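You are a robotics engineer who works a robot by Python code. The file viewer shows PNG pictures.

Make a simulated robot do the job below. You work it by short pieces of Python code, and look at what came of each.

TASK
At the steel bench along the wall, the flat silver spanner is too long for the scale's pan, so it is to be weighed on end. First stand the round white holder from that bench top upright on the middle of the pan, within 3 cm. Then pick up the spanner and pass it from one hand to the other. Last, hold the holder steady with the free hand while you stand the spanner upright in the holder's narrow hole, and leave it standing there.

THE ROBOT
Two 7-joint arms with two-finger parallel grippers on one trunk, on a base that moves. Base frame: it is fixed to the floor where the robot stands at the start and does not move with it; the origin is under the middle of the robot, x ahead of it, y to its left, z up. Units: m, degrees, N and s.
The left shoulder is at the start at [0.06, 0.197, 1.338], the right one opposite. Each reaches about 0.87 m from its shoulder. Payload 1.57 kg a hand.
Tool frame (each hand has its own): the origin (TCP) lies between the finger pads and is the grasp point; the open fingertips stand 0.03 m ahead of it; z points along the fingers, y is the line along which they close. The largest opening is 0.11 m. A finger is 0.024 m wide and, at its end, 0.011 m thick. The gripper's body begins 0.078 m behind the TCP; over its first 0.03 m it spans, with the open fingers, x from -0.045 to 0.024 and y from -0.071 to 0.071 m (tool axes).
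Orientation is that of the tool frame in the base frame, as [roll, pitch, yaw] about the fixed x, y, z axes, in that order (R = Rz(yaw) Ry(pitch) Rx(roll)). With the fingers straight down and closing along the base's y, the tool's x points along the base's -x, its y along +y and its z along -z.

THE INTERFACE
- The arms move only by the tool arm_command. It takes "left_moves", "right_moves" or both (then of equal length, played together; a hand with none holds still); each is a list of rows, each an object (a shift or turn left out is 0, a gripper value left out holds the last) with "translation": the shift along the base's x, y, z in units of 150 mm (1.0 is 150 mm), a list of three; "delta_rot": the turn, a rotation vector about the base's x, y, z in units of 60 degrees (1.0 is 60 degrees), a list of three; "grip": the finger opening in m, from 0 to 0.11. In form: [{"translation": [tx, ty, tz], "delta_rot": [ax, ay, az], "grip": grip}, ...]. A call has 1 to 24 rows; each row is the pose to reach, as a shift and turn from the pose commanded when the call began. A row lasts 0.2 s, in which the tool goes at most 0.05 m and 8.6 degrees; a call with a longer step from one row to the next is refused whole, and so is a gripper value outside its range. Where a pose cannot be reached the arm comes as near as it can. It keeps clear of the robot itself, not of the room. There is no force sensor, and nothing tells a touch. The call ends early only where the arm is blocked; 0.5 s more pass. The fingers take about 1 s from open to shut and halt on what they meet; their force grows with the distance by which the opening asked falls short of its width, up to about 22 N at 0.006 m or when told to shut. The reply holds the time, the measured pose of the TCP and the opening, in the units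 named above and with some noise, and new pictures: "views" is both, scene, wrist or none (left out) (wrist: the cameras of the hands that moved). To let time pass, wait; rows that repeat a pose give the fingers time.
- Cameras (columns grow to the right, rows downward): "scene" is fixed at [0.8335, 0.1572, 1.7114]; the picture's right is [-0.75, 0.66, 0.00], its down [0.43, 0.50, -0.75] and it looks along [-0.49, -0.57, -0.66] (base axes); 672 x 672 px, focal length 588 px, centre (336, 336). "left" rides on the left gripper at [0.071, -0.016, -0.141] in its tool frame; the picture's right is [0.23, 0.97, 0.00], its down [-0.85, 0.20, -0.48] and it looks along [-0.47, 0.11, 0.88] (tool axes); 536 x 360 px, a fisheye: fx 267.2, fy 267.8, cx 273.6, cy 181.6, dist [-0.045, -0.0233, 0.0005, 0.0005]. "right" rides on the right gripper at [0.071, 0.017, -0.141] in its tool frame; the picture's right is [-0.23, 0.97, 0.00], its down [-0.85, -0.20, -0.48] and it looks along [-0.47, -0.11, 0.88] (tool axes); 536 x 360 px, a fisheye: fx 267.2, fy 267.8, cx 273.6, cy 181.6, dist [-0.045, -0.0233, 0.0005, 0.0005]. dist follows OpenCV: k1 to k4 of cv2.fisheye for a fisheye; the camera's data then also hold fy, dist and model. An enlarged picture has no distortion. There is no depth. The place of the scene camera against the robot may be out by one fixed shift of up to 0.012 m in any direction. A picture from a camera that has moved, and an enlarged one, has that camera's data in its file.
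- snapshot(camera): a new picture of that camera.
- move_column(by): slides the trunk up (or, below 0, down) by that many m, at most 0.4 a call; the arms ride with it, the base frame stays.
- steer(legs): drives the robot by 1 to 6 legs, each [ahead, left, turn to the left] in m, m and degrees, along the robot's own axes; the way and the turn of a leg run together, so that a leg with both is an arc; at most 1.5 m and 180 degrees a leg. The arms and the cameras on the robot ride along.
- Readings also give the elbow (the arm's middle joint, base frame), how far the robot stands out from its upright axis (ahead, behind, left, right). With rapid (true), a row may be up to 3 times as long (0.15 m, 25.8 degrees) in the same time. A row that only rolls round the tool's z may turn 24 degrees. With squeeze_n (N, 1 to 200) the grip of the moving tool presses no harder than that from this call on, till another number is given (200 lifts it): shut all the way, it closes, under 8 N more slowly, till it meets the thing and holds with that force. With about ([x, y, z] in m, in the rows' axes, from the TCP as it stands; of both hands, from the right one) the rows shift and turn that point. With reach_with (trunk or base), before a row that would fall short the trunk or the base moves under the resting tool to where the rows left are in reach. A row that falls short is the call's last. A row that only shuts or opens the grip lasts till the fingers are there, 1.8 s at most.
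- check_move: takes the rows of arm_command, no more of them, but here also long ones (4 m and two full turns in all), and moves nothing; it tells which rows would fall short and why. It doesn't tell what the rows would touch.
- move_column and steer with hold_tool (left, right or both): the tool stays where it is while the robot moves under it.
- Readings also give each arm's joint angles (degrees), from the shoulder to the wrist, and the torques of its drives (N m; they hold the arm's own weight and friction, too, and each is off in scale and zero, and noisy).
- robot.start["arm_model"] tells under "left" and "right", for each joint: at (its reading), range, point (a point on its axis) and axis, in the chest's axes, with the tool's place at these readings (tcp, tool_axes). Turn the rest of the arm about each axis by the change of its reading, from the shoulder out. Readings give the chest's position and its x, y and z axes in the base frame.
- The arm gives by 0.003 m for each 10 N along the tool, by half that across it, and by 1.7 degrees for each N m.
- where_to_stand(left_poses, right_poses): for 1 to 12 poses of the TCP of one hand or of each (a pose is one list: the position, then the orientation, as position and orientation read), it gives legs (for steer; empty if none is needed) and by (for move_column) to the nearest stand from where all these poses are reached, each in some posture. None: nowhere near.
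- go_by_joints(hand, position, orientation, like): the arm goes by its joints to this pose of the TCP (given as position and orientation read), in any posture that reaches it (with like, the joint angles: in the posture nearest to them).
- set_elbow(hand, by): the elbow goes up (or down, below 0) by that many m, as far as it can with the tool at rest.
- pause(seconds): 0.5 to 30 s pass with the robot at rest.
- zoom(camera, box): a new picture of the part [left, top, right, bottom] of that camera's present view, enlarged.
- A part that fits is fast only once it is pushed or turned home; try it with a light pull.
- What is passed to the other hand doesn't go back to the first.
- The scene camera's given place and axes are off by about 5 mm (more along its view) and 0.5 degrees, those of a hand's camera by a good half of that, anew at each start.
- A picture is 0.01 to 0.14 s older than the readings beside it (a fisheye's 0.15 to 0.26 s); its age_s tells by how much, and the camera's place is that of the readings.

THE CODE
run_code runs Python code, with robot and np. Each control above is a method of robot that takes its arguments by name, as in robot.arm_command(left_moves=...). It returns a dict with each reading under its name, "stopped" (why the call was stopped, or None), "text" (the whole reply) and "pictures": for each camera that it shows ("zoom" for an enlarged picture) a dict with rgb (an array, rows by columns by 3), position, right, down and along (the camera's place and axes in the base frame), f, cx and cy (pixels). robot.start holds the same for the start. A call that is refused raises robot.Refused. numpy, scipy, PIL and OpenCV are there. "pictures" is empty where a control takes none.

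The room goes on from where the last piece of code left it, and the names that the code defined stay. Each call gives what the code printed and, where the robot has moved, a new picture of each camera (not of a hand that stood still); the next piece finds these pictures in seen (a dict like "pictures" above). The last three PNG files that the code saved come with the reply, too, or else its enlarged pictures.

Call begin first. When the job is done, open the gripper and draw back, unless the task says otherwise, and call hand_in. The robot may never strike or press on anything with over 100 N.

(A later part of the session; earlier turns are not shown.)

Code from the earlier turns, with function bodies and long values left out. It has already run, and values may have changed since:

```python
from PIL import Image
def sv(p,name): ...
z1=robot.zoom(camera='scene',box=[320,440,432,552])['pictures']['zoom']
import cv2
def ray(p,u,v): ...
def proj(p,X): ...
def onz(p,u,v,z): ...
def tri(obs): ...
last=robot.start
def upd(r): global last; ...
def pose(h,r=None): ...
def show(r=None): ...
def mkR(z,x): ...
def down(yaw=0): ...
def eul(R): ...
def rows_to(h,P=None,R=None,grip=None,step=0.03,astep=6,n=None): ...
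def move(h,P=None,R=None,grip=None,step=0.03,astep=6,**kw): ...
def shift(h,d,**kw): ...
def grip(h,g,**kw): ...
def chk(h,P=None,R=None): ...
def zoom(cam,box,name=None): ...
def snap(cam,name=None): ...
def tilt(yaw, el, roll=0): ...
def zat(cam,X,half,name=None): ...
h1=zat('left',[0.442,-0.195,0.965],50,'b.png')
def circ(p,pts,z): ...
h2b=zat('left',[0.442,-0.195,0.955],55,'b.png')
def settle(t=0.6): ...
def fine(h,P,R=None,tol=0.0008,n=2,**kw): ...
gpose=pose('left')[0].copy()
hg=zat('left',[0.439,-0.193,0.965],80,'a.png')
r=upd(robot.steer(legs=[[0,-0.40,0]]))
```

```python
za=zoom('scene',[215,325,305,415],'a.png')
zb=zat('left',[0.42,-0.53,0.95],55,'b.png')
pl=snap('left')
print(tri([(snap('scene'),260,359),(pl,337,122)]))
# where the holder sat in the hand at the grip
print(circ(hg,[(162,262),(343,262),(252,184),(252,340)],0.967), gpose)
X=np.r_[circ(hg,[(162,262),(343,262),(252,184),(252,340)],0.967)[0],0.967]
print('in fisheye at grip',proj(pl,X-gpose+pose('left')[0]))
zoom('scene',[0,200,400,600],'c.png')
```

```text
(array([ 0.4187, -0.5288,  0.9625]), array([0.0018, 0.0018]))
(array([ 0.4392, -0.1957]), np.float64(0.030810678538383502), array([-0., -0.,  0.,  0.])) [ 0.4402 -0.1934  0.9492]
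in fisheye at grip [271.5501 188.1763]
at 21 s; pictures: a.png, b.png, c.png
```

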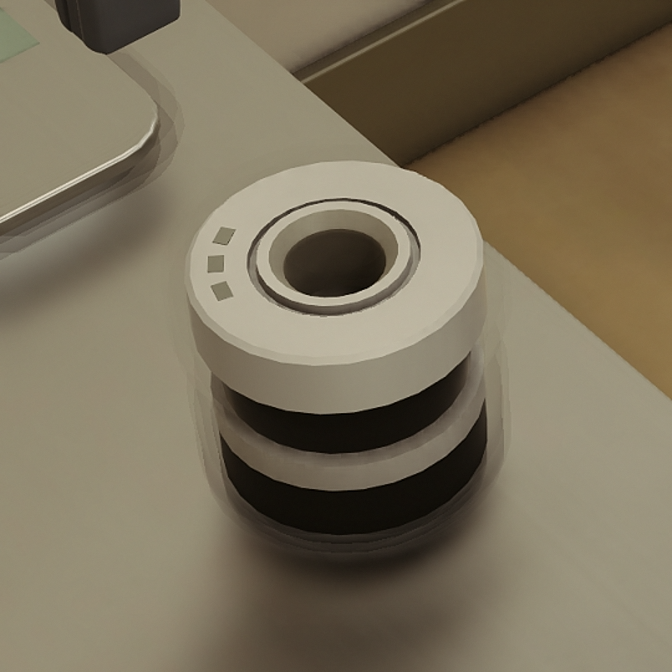

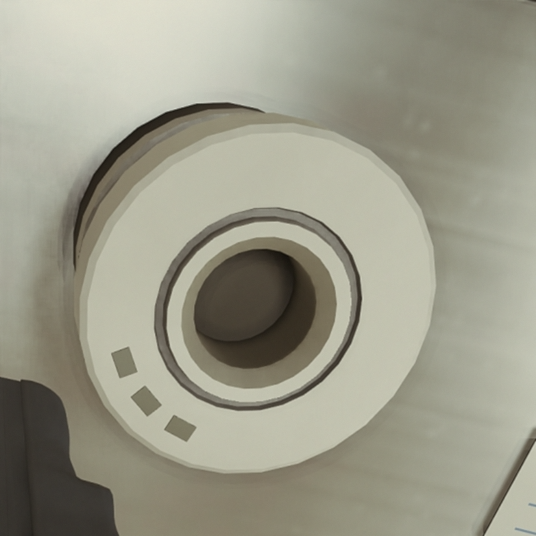

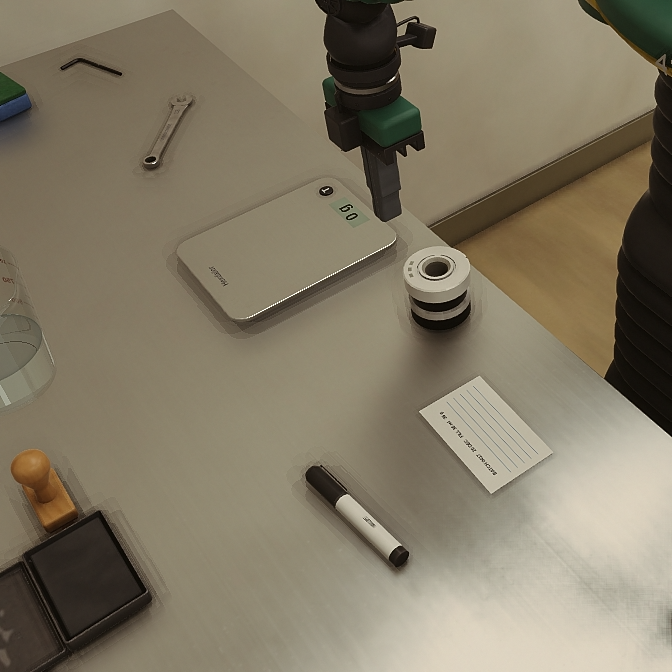

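```python
move('left',pose('left')[0]+[0,0,0.03],grip=0.11,squeeze_n=200)
r=upd(robot.steer(legs=[[0,-0.35,0]]));settle();show()
move('left',[0.42,-0.731,1.12],down(0));settle(1.0);show()
ps=snap('left','a.png')
```

```text
t 25.4 stopped None base [-0.0008, -0.728, 0.4] chest [0.002, -0.7271, 1.3379] out [0.488, 0.299, 0.285, 0.412]
  left [0.4405, -0.9203, 1.0778] [-180.0, -0.1, -179.9] gap 0.1101 q [-23.0, 64.1, 42.5, 71.1, -44.1, 61.0, 69.9] tq [-0.97, -12.95, 2.76, -4.43, -0.27, -0.19, 0.11] elb [0.316, -0.6671, 1.4504]
  right [0.2946, -1.0672, 1.2634] [180.0, -0.1, -179.8] gap 0.1101 q [-1.9, -8.2, -31.2, 131.1, -5.1, 56.0, -26.3] tq [-0.01, -4.25, 0.52, -5.69, -0.1, -0.05, 0.03] elb [0.0469, -0.9425, 1.6522]
t 28.4 stopped None base [-0.0008, -0.728, 0.4] chest [0.0007, -0.7288, 1.3386] out [0.471, 0.299, 0.285, 0.414]
  left [0.4188, -0.7325, 1.1206] [179.8, -0.2, -179.9] gap 0.1101 q [7.9, 41.4, 47.6, 110.4, -41.8, 47.3, 62.7] tq [-0.81, -8.31, 2.39, -3.99, -0.24, -0.14, 0.1] elb [0.2841, -0.5269, 1.5572]
  right [0.2943, -1.0688, 1.2623] [179.9, -0.1, -179.8] gap 0.1101 q [-1.9, -8.2, -31.3, 131.1, -5.1, 56.1, -26.3] tq [0.03, -4.21, 0.44, -5.57, 0.03, -0.04, -0.06] elb [0.0469, -0.9425, 1.6522]
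at 28 s; pictures: scene, right, left, a.png
```

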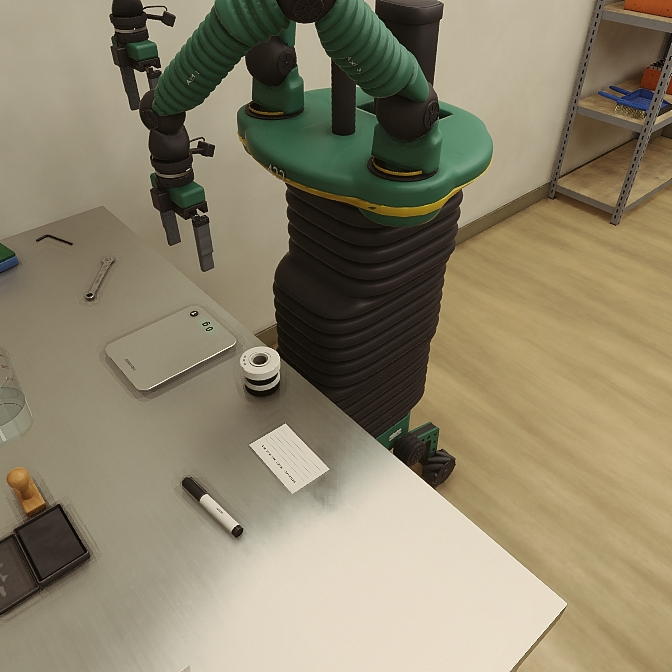

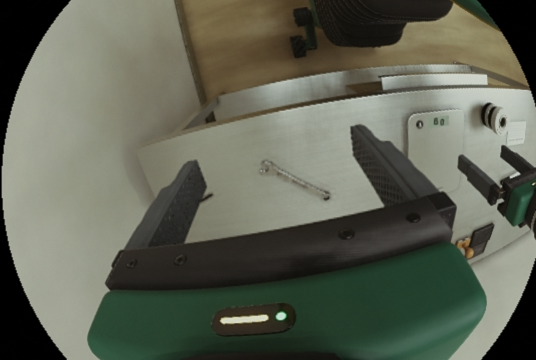

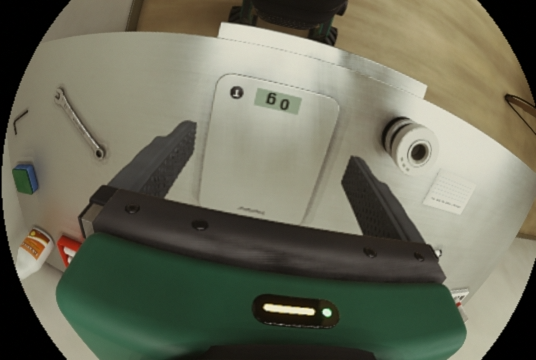

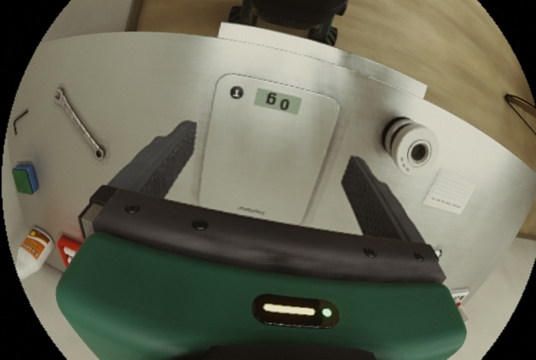

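```python
s1=zat('left',[0.47,-0.731,0.911],90,'a.png')
move('left',[0.54,-0.70,1.12],down(0));settle(1.0)
s2=zat('left',[0.50,-0.731,0.911],110,'b.png')
s3=zoom('scene',[95,275,245,425],'c.png')
```

```text
pos err [ 0.0028 -0.0021  0.0007] time: 29.9
left_position: [0.5372, -0.6979, 1.1193]
left_orientation: [180.0, 0.0, 180.0]
left_finger_gap: 0.1101
left_joint angles: [8.9, 53.8, 45.1, 84.9, -42.2, 58.8, 46.5]
left_joint torques: [-1.21, -11.37, 2.79, -4.63, -0.33, -0.19, 0.06]
left_elbow: [0.3243, -0.5121, 1.5018]
right_position: [
at 31 s; pictures: scene, left, a.png, b.png, c.png
```

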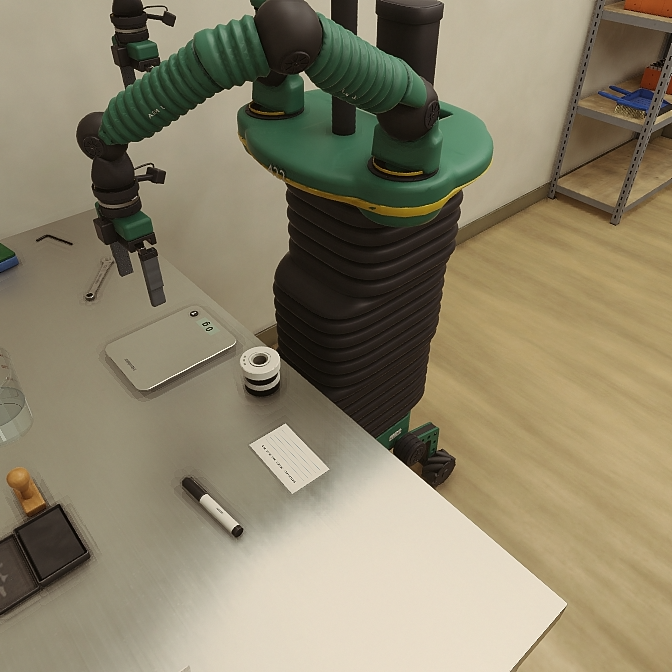

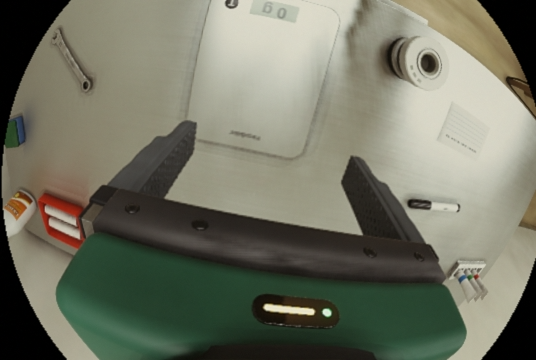

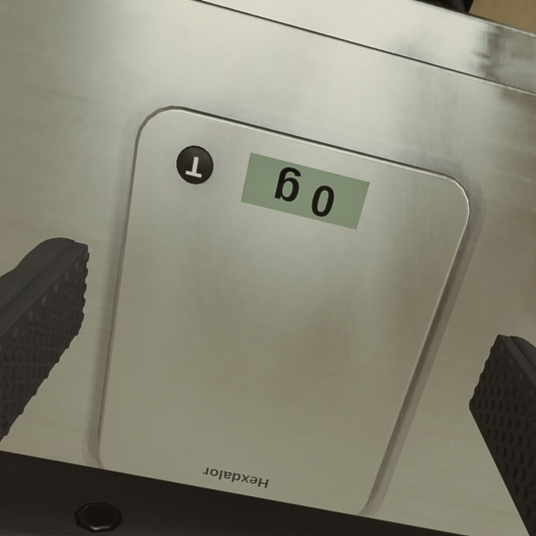

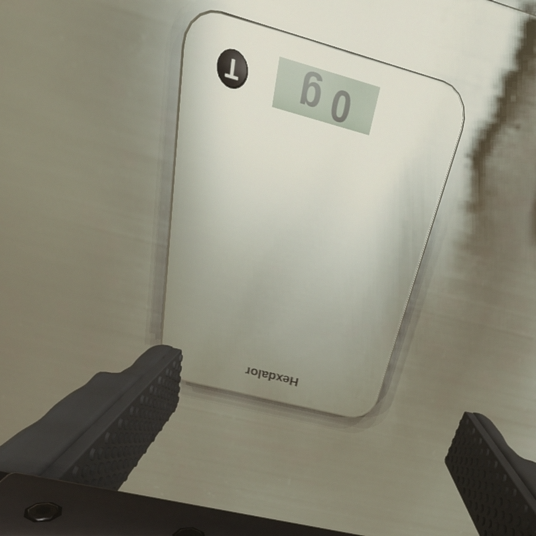

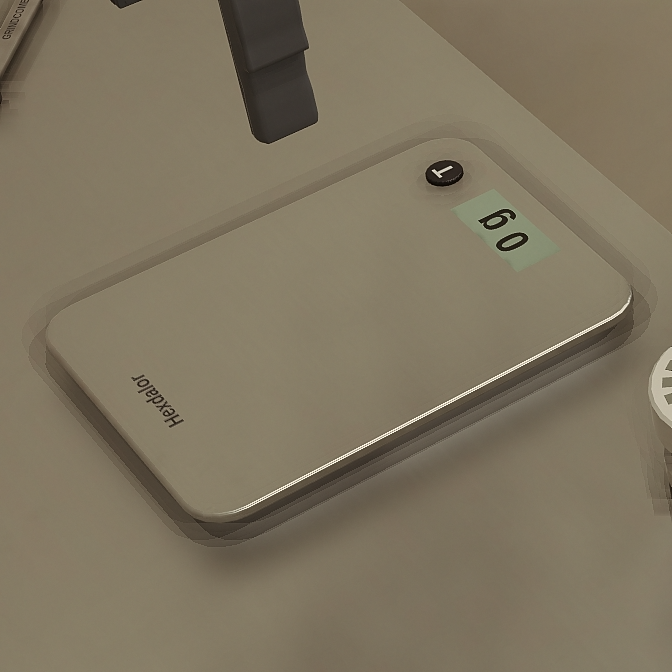

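```python
for a,b,c in [((250,153),(279,57),(495,188)),((369,182),(380,87),(561,249)),((358,229),(369,135),(517,271)),((241,201),(272,106),(451,208))]:
    print(tri([(s1,*a),(s2,*b)]),tri([(s1,*a),(s2,*b),(s3,*c)]))
for u,v in [(176,150),(168,280),(440,200),(402,320),(260,25),(420,73),(230,392),(320,411)]:
    print((u,v),onz(s2,u,v,0.912))
move('left',[0.419,-0.529,1.05],down(0));settle(1.0);show()
h5=zat('left',[0.419,-0.529,0.965],55,'a.png')
```

```text
(array([ 0.4017, -0.7569,  0.9122]), array([0.0006, 0.0006])) (array([ 0.4027, -0.7573,  0.9131]), array([0.0009, 0.0015, 0.0021]))
(array([ 0.4017, -0.6965,  0.9119]), array([0.0007, 0.0007])) (array([ 0.403 , -0.6974,  0.9141]), array([0.0015, 0.0018, 0.0029]))
(array([ 0.4255, -0.696 ,  0.9118]), array([0.0002, 0.0002])) (array([ 0.4268, -0.6969,  0.9143]), array([0.0018, 0.0015, 0.0031]))
(array([ 0.4251, -0.7567,  0.9127]), array([0.0006, 0.0006])) (array([ 0.4262, -0.7573,  0.9135]), array([0.0011, 0.0017, 0.0025]))
(176, 150) [ 0.4602 -0.8104  0.912 ]
(168, 280) [ 0.5384 -0.8099  0.912 ]
(440, 200) [ 0.4486 -0.6413  0.912 ]
(402, 320) [ 0.5274 -0.6419  0.912 ]
(260, 25) [ 0.3903 -0.7692  0.912 ]
(420, 73) [ 0.39  -0.675  0.912]
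(230, 392) [ 0.6114 -0.7565  0.912 ]
(320, 411) [ 0.611 -0.684  0.912]
pos err [-0.0034  0.0018  0.001 ] time: 33.6
left_position: [0.4224, -0.5308, 1.049]
left_orientation: [-179.6, 0.0, 180.0]
left_finger_gap: 0.1101
left_joint angles: [32.1, 43.6, 37.4, 121.5, -51.6, 31.9, 43.5]
left_joint torques: [-1.31, -8.13, 1.63, -3.12, -0.22, -0.15, 0.14]
left_elbow: [0.2693, -0.4224, 1.5441]
right_position: 
t 34.6 stopped None base [-0.0008, -0.7279, 0.4] chest [0.0023, -0.7272, 1.3355] out [0.48, 0.299, 0.371, 0.412]
  left [0.4225, -0.5307, 1.049] [-179.6, 0.0, 180.0] gap 0.1101 q [32.1, 43.6, 37.4, 121.6, -51.6, 31.9, 43.5] tq [-0.7, -8.38, 1.85, -2.81, -0.22, -0.1, 0.06] elb [0.2693, -0.4224, 1.5441]
  right [0.294, -1.0677, 1.2623] [179.9, -0.1, -179.8] gap 0.1101 q [-1.9, -8.3, -31.2, 130.9, -5.1, 56.4, -26.2] tq [0.09, -3.86, 0.59, -5.73, 0.0, -0.06, -0.01] elb [0.0431, -0.9441, 1.6486]
at 35 s; pictures: scene, left, a.png
```

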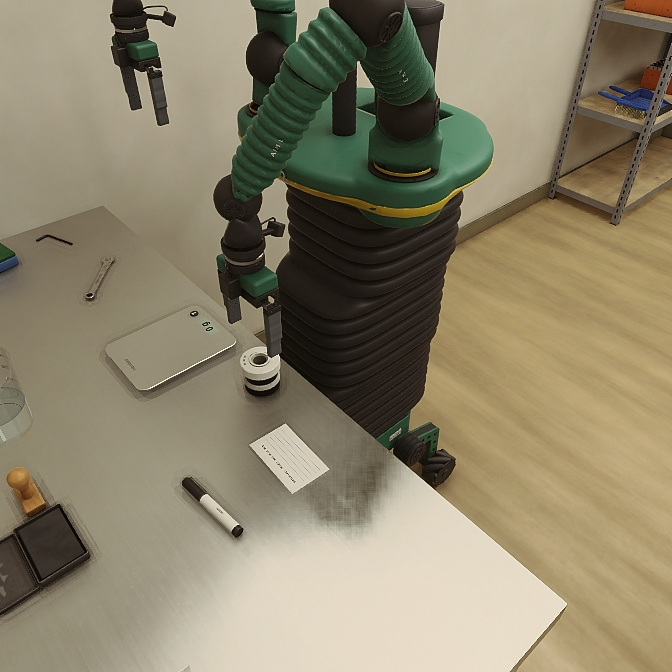

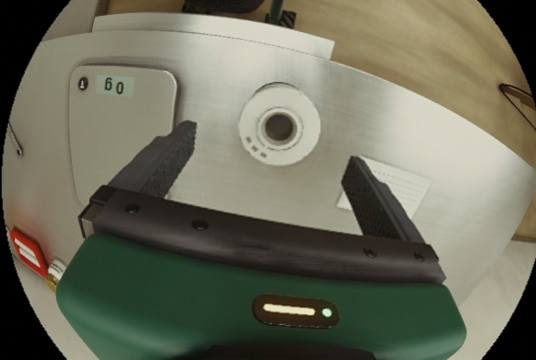

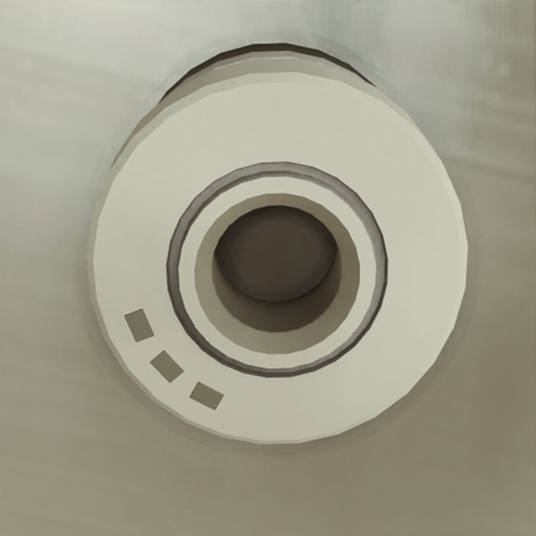

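```python
c,d,_=circ(h5,[(87,262),(468,258),(278,444),(278,72)],0.965);print(c,d)
c2,d,_=circ(h5,[(194,272),(360,272),(277,193),(277,354)],0.966);print(c2,d)
HC=(c+c2)/2
move('left',[HC[0],HC[1],1.005],down(0),step=0.02);settle()
move('left',[HC[0],HC[1],0.938],down(0),step=0.015);settle();show()
grip('left',0.0);settle();show()
gpose=pose('left')[0].copy()
BOX=[190,90,350,250]
g0=zoom('left',BOX,'a.png')
shift('left',[0,0,0.010],step=0.005);settle();show()
g1=zoom('left',BOX)
settle(5);show()
g2=zoom('left',BOX,'b.png')
zoom('scene',[215,310,315,410],'c.png')
```

```text
[ 0.416  -0.5274] 0.0722774921724627
[ 0.4165 -0.5273] 0.0314354329113716
t 38.2 stopped None base [-0.0008, -0.7279, 0.4] chest [0.0005, -0.7276, 1.3371] out [0.467, 0.299, 0.333, 0.412]
  left [0.4139, -0.5286, 0.9376] [-179.9, 0.1, -180.0] gap 0.1101 q [17.7, 58.2, 19.0, 116.6, -69.0, 17.2, 60.4] tq [-1.07, -9.53, 0.68, -1.73, -0.28, -0.19, 0.12] elb [0.3305, -0.4537, 1.4761]
  right [0.2952, -1.0674, 1.2636] [179.9, -0.1, -179.8] gap 0.1101 q [-1.9, -8.3, -31.2, 131.0, -5.1, 56.3, -26.3] tq [-0.03, -3.98, 0.5, -5.84, -0.02, -0.01, -0.03] elb [0.0431, -0.9441, 1.6486]
t 40.1 stopped None base [-0.0008, -0.7279, 0.4] chest [0.0002, -0.7276, 1.3372] out [0.466, 0.299, 0.333, 0.412]
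  left [0.4132, -0.5277, 0.9376] [179.9, 0.0, 179.7] gap 0.0723 q [17.6, 58.2, 19.0, 116.6, -68.9, 17.3, 60.1] tq [-0.87, -9.16, 1.02, -1.4, -0.21, -0.1, 0.11] elb [0.3296, -0.4533, 1.4753]
  right [0.2948, -1.0675, 1.2637] [179.9, -0.1, -179.8] gap 0.1101 q [-1.9, -8.3, -31.2, 131.0, -5.1, 56.3, -26.3] tq [-0.05, -3.6, 0.44, -5.54, 0.01, -0.06, -0.04] elb [0.0431, -0.9441, 1.6486]
t 41.6 stopped None base [-0.0008, -0.7279, 0.4] chest [0.0003, -0.7275, 1.3371] out [0.468, 0.299, 0.338, 0.412]
  left [0.4135, -0.5284, 0.9465] [179.9, -0.1, 179.7] gap 0.0723 q [19.0, 56.8, 20.7, 117.4, -67.1, 18.8, 58.2] tq [-0.9, -10.04, 1.0, -2.12, -0.28, -0.11, 0.04] elb [0.3263, -0.4503, 1.4789]
  right [0.2945, -1.0675, 1.2635] [179.9, -0.1, -179.8] gap 0.1101 q [-1.8, -8.3, -31.2, 131.0, -5.1, 56.3, -26.3] tq [-0.05, -3.73, 0.57, -5.8, 0.01, -0.09, -0.01] elb [0.0431, -0.9441, 1.6486]
t 46.6 stopped None base [-0.0008, -0.7279, 0.4] chest [0.0004, -0.7275, 1.3371] out [0.468, 0.299, 0.338, 0.412]
  left [0.4136, -0.5284, 0.9465] [179.9, -0.1, 179.7] gap 0.0723 q [19.0, 56.8, 20.7, 117.4, -67.1, 18.8, 58.2] tq [-0.54, -10.03, 0.98, -1.83, -0.22, -0.14, 0.07] elb [0.3263, -0.4503, 1.4789]
  right [0.2947, -1.0675, 1.2634] [179.9, -0.1, -179.8] gap 0.1101 q [-1.8, -8.3, -31.2, 131.0, -5.1, 56.3, -26.3] tq [0.28, -3.68, 0.48, -5.72, 0.02, -0.04, -0.03] elb [0.0431, -0.9441, 1.6486]
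at 47 s; pictures: scene, left, a.png, b.png, c.png
```

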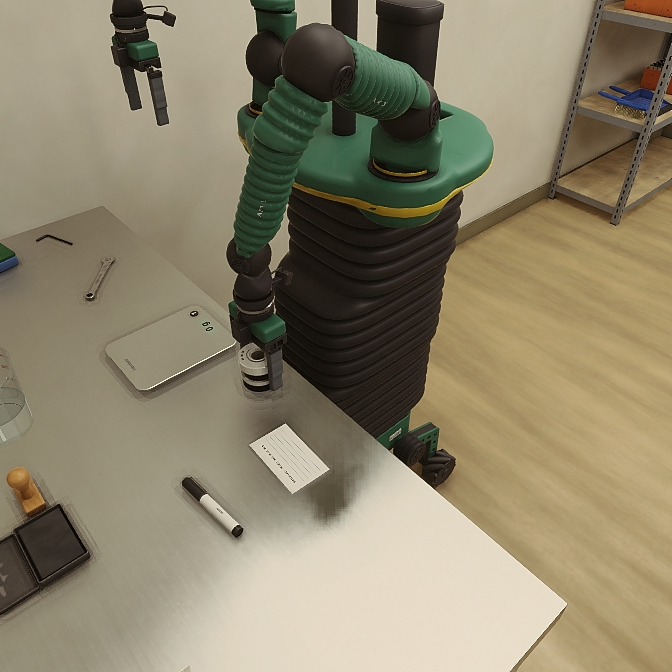

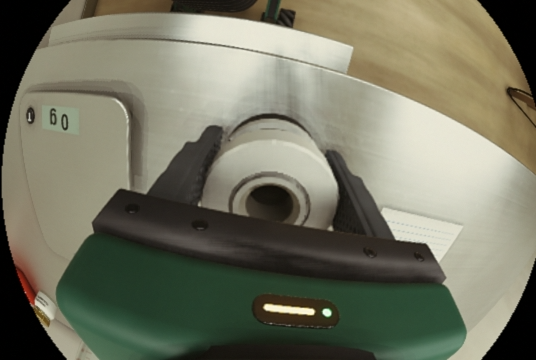

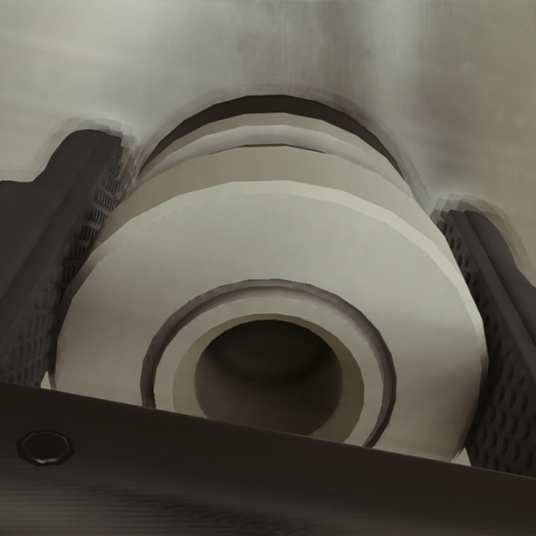

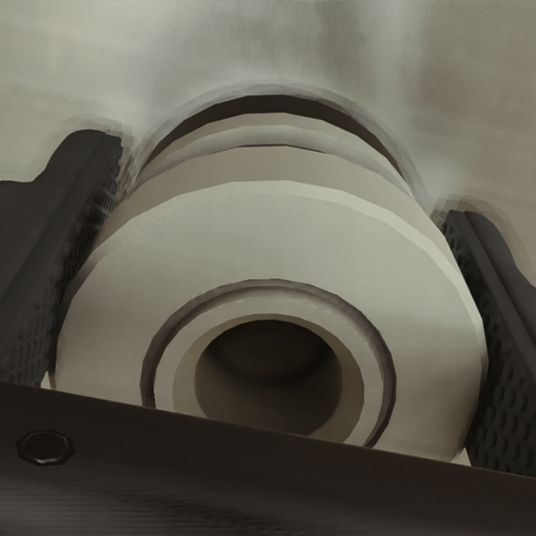

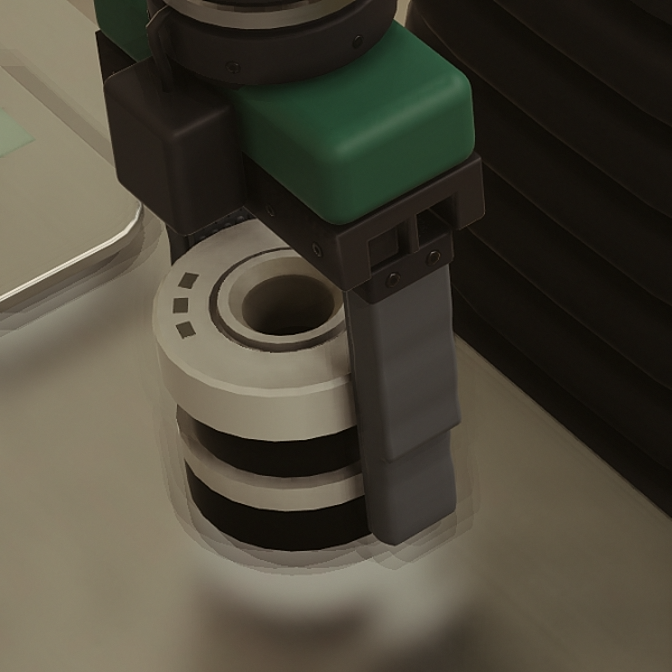

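```python
zc=gpose[2]+0.038
move('left',[0.43,-0.528,zc],down(0),step=0.008)
move('left',[0.505,-0.56,zc],down(0),step=0.010);show()
move('left',[0.505,-0.726,zc],down(0),step=0.010);settle();show()
g3=zoom('left',BOX,'a.png')
zoom('scene',[95,255,255,415],'c.png')
```

```text
t 50.4 stopped None base [-0.0008, -0.7279, 0.4] chest [0.0011, -0.7276, 1.3405] out [0.563, 0.299, 0.357, 0.412]
  left [0.5043, -0.5599, 0.9738] [-180.0, -0.2, 179.7] gap 0.0723 q [21.6, 63.2, 33.7, 97.8, -54.9, 37.1, 43.2] tq [-0.96, -11.56, 2.49, -2.98, -0.31, -0.17, 0.12] elb [0.3348, -0.4392, 1.4533]
  right [0.2947, -1.0677, 1.2634] [179.9, -0.1, -179.8] gap 0.1101 q [-1.8, -8.2, -31.3, 131.3, -5.1, 55.9, -26.4] tq [0.06, -4.1, 0.48, -5.68, 0.04, -0.05, -0.03] elb [0.0475, -0.9425, 1.6527]
t 55.5 stopped None base [-0.0008, -0.7279, 0.4] chest [0.0017, -0.7296, 1.3375] out [0.559, 0.299, 0.285, 0.413]
  left [0.5052, -0.725, 0.9763] [-180.0, 0.0, -179.7] gap 0.0723 q [0.7, 67.3, 35.8, 87.0, -51.9, 43.1, 57.7] tq [-0.76, -11.9, 3.23, -3.86, -0.21, -0.14, 0.06] elb [0.3558, -0.5474, 1.4312]
  right [0.2941, -1.0669, 1.2621] [179.9, -0.1, -179.8] gap 0.1101 q [-1.8, -8.4, -31.2, 131.1, -5.1, 56.2, -26.3] tq [-0.15, -3.67, 0.41, -5.68, -0.01, -0.05, -0.05] elb [0.045, -0.9421, 1.6533]
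at 55 s; pictures: scene, left, a.png, c.png
```

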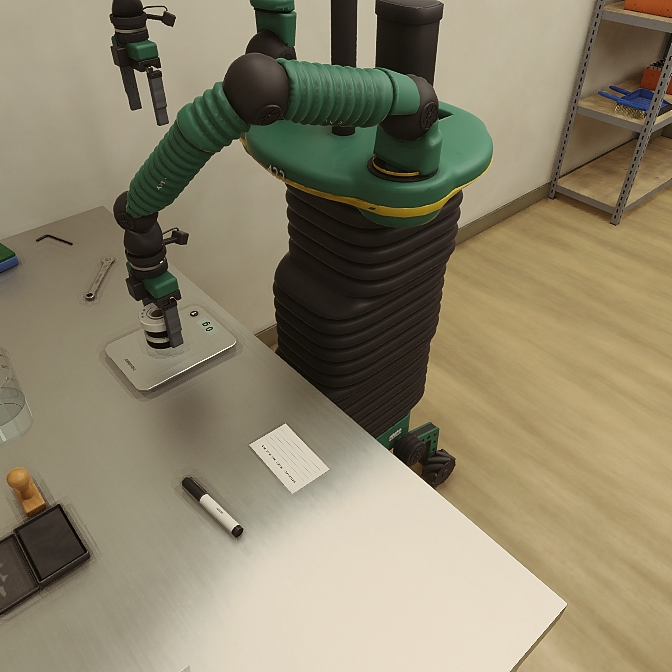

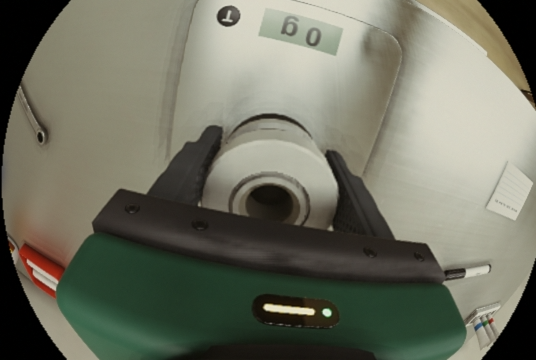

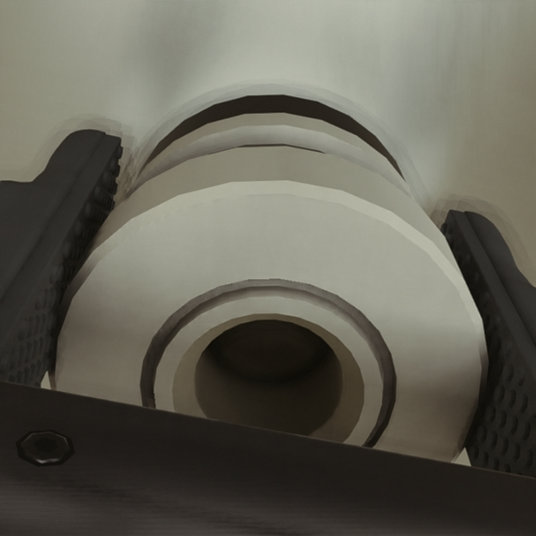

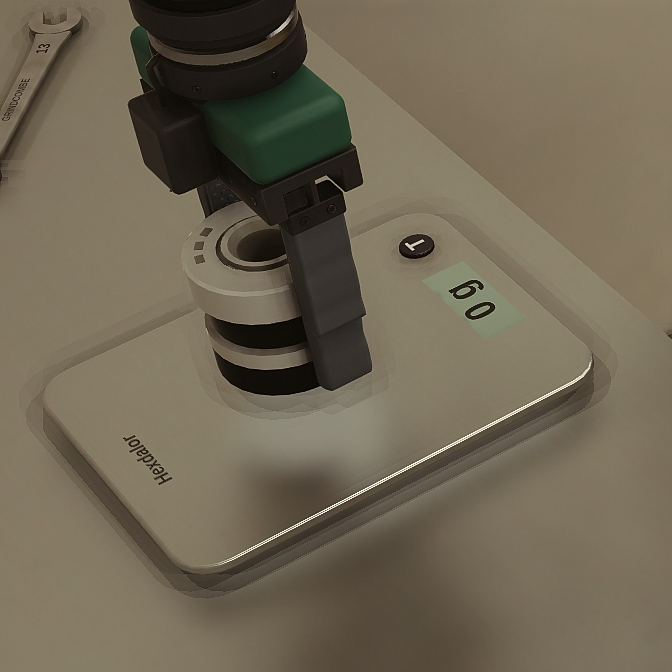

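```python
DISP=[0.414,-0.727,0.912]
def rel(h,d,n=1,**kw):
    return upd(robot.arm_command(**{h+'_moves':[{'translation':list(map(float,np.array(d)*(i+1)/n/0.15))} for i in range(n)]},**kw))
def disp(cam='scene'):
    p=zat(cam,DISP,20 if cam=='scene' else 45);a=np.asarray(p['rgb']).astype(np.uint8)
    return cv2.resize(a,(220,220),interpolation=cv2.INTER_AREA)
def mont(ims,labels,name):
    out=[]
    for a,l in zip(ims,labels):
        a=a.copy();cv2.putText(a,str(l),(4,18),cv2.FONT_HERSHEY_SIMPLEX,0.55,(255,255,0),2);out.append(a)
    Image.fromarray(np.hstack(out)).save(name)
ims=[];lb=[]
rel('left',[0,0,0.9595-0.9763],n=4);settle();ims.append(disp());lb.append(pose('left')[0][2])
for i in range(2):
    rel('left',[0,0,-0.0018]);settle();ims.append(disp());lb.append(pose('left')[0][2])
mont(ims,lb,'a.png');show()
```

```text
t 59.5 stopped None base [-0.0008, -0.7279, 0.4] chest [0.0017, -0.7296, 1.3375] out [0.56, 0.299, 0.285, 0.413]
  left [0.5053, -0.7242, 0.9567] [-180.0, 0.0, -179.7] gap 0.0723 q [-0.3, 69.9, 34.3, 85.4, -52.6, 41.5, 57.8] tq [-0.85, -12.28, 2.73, -3.85, -0.21, -0.1, 0.04] elb [0.3598, -0.5518, 1.4184]
  right [0.294, -1.0669, 1.2621] [179.9, -0.1, -179.8] gap 0.1101 q [-1.8, -8.4, -31.2, 131.1, -5.2, 56.2, -26.3] tq [0.03, -3.59, 0.46, -5.8, -0.01, -0.04, -0.03] elb [0.045, -0.9421, 1.6533]
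at 60 s; pictures: scene, left, a.png
```

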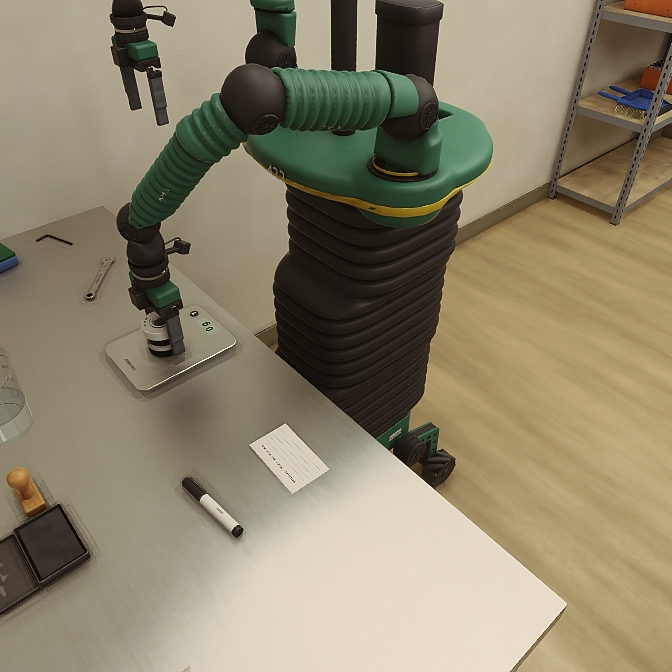

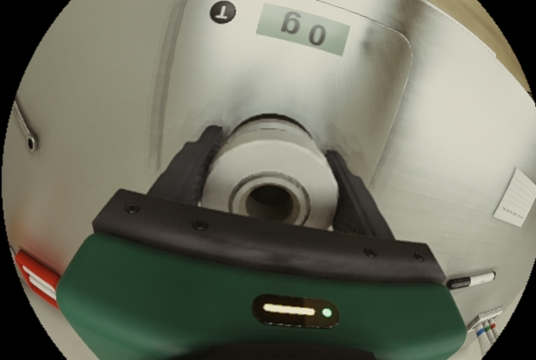

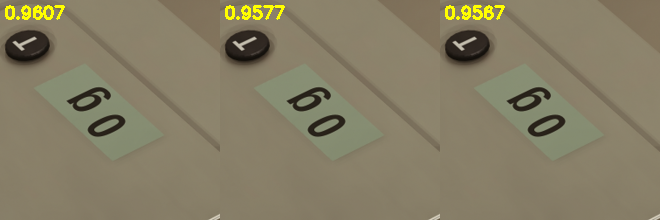

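```python
ims=[];lb=[]
for i in range(2):
    rel('left',[0,0,-0.0015]);settle();ims.append(disp());lb.append(pose('left')[0][2])
mont(ims,lb,'a.png');show()
```

```text
t 61.7 stopped None base [-0.0008, -0.7279, 0.4] chest [0.0009, -0.7282, 1.3379] out [0.559, 0.299, 0.285, 0.413]
  left [0.5047, -0.7257, 0.9543] [179.9, 0.1, -179.8] gap 0.0723 q [-0.6, 70.1, 34.1, 85.1, -52.6, 41.6, 57.8] tq [-1.44, -9.73, 2.54, -2.9, 0.24, -0.24, 0.1] elb [0.3596, -0.5529, 1.4168]
  right [0.2936, -1.0666, 1.2622] [179.9, -0.1, -179.8] gap 0.1101 q [-1.8, -8.3, -31.2, 131.1, -5.1, 56.2, -26.3] tq [0.04, -3.79, 0.51, -5.7, -0.01, -0.05, -0.03] elb [0.045, -0.9421, 1.6533]
at 62 s; pictures: scene, a.png
```

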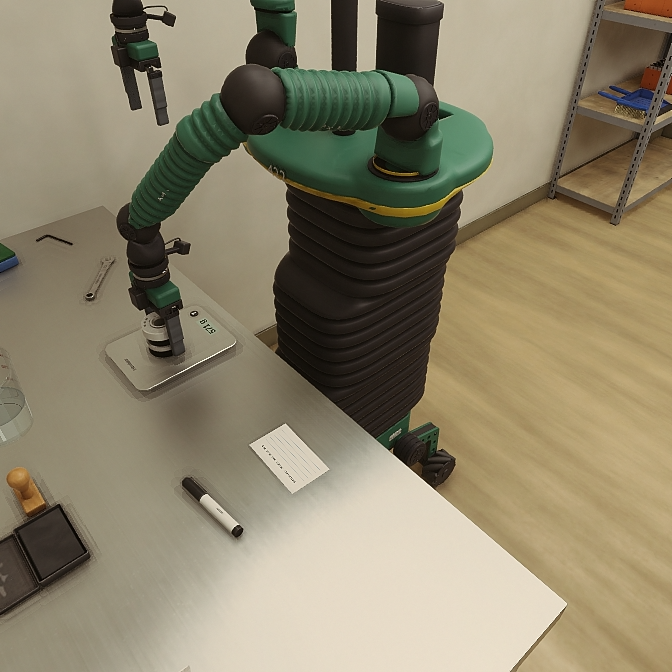

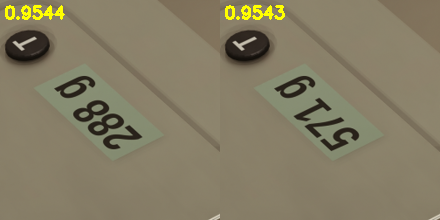

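```python
rel('left',[0,0,0.001]);grip('left',0.11);settle()
rel('left',[0,0,0.10],n=6);settle(1.0);show()
h6=zat('left',[0.508,-0.726,0.982],55,'b.png')
mont([disp()],['alone'],'a.png')
hs=zoom('scene',[95,255,255,415],'c.png')
```

```text
t 66.2 stopped None base [-0.0008, -0.7279, 0.4] chest [0.0007, -0.7283, 1.3395] out [0.56, 0.299, 0.285, 0.413]
  left [0.505, -0.7262, 1.0547] [179.9, 0.0, -179.8] gap 0.1102 q [3.9, 58.3, 41.0, 90.4, -47.2, 49.8, 55.4] tq [-0.88, -10.97, 2.99, -3.89, -0.28, -0.15, 0.12] elb [0.3365, -0.5336, 1.4822]
  right [0.2939, -1.0669, 1.2622] [179.9, -0.1, -179.8] gap 0.1101 q [-1.8, -8.1, -31.3, 131.3, -5.0, 55.8, -26.4] tq [0.11, -3.97, 0.44, -5.64, -0.01, -0.05, -0.03] elb [0.0472, -0.9407, 1.653]
at 66 s; pictures: scene, left, b.png, a.png, c.png
```

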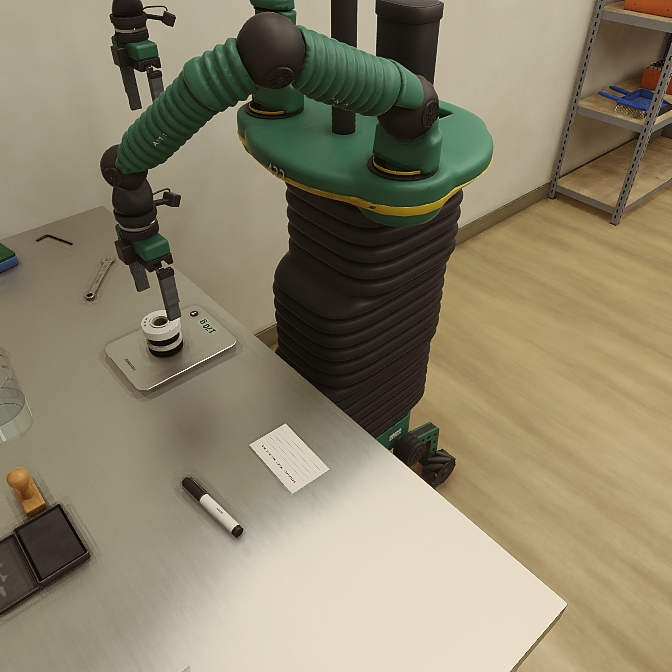

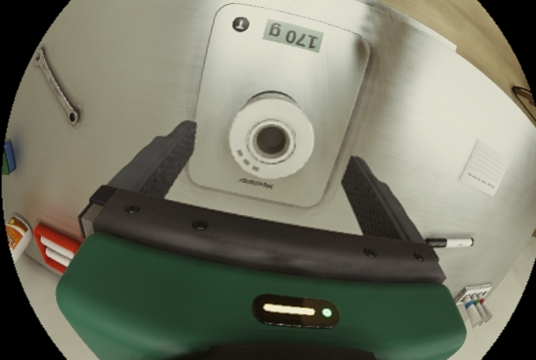

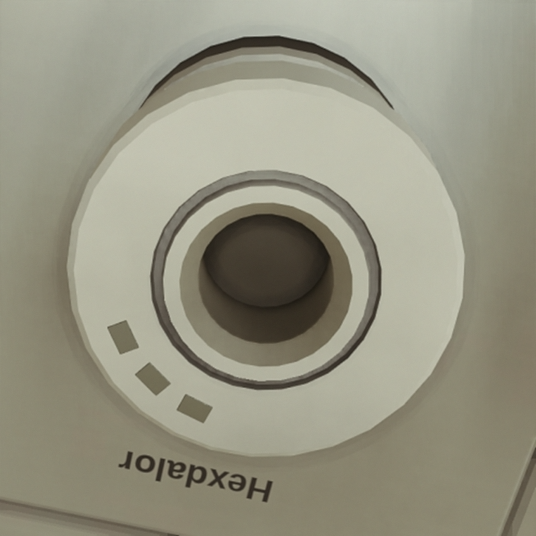

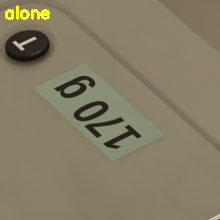

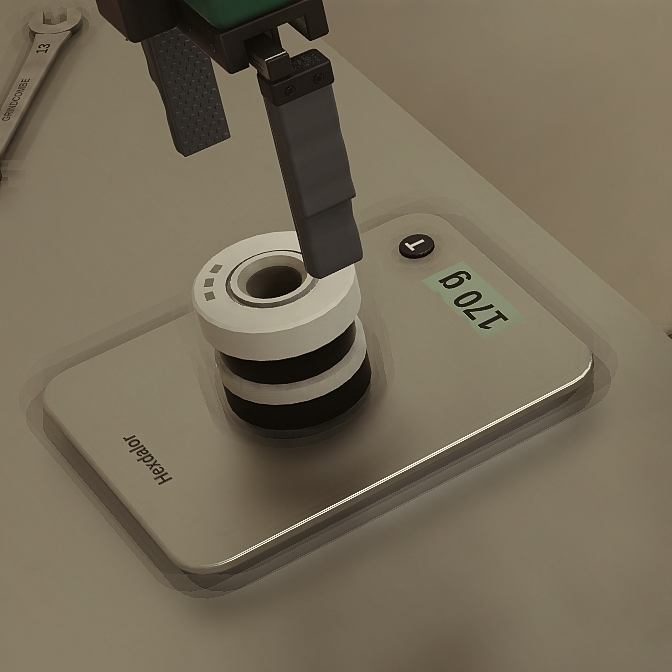

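```python
print(circ(h6,[(67,272),(465,262),(268,457),(268,78)],0.982))
print(circ(h6,[(179,283),(353,283),(266,203),(266,366)],0.983))
move('left',[0.46,-0.66,1.18],down(0))
move('right',[0.49,-1.06,1.20],down(20))
move('right',[0.508,-1.064,1.03],down(48.8));settle(1.0);show()
k1=zat('right',[0.508,-1.064,0.9],75,'a.png')
```

```text
(array([ 0.5085, -0.7262]), np.float64(0.07318912146243427), array([ 0.,  0., -0., -0.]))
(array([ 0.5091, -0.726 ]), np.float64(0.03179897359152834), array([ 0.0001,  0.0001, -0.0001, -0.0001]))
pos err [-0.002  -0.0027 -0.001 ] time: 67.7
left_position: [0.462, -0.6573, 1.181]
left_orientation: [179.9, 0.0, -179.8]
left_finger_gap: 0.1102
left_joint angles: [22.8, 36.3, 53.1, 106.0, -35.1, 55.6, 45.8]
left_joint torques: [-1.56, -7.57, 2.14, -5.04, -0.28, -0.04, 0.07]
left_elbow: [0.256, -0.4776, 1.5765]
right_position: [0
t 72.8 stopped None base [-0.0008, -0.7279, 0.4] chest [0.0026, -0.7286, 1.339] out [0.569, 0.299, 0.315, 0.402]
  left [0.4602, -0.6582, 1.1817] [179.9, 0.0, -179.8] gap 0.1102 q [22.9, 36.1, 53.2, 106.3, -35.1, 55.5, 45.9] tq [-0.91, -7.85, 2.46, -5.2, -0.23, -0.11, 0.08] elb [0.2537, -0.478, 1.5753]
  right [0.507, -1.0638, 1.0328] [-179.9, 0.4, -131.2] gap 0.1101 q [10.0, 50.3, -10.4, 95.6, 14.4, 35.0, -77.2] tq [-0.01, -15.4, -1.05, -4.33, -0.02, -0.09, -0.03] elb [0.3159, -0.9749, 1.507]
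at 73 s; pictures: scene, right, left, a.png
```

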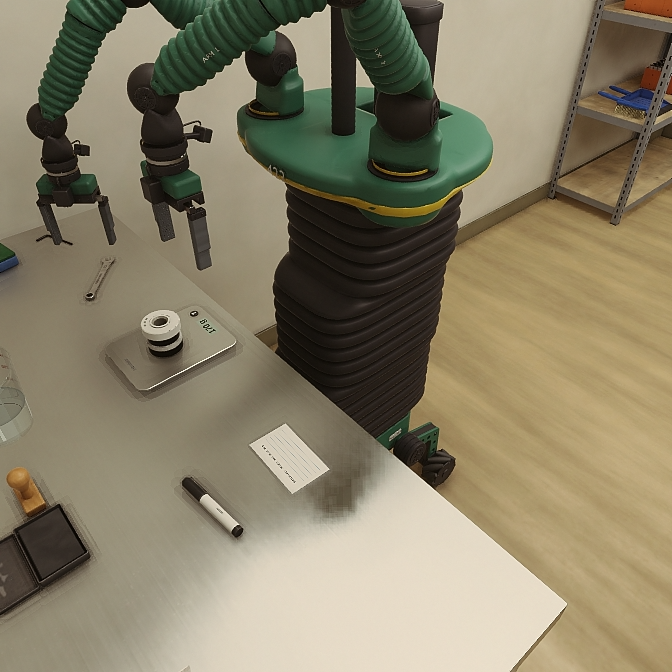

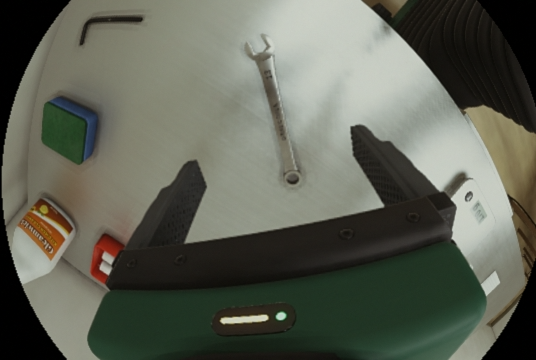

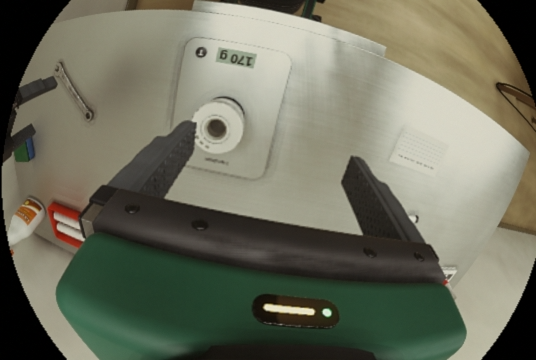

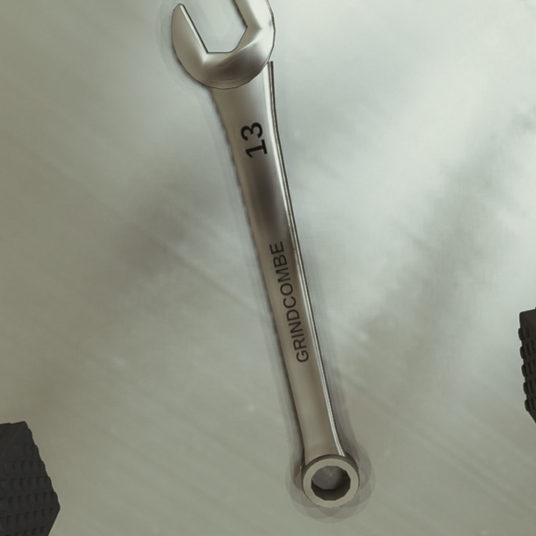

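```python
k1=zoom('right',[190,20,370,200],'a.png')
move('right',[0.508+0.075*0.75+0.02,-1.064-0.075*0.66+0.02,1.01],down(48.8));settle(1.0)
k2=zat('right',[0.508,-1.064,0.9],95,'b.png')
move('right',[0.508-0.07*0.75+0.02,-1.064+0.07*0.66+0.02,1.01],down(48.8));settle(1.0)
k3=zat('right',[0.508,-1.064,0.9],95,'c.png')
```

```text
at 78 s; pictures: scene, right, a.png, b.png, c.png
```

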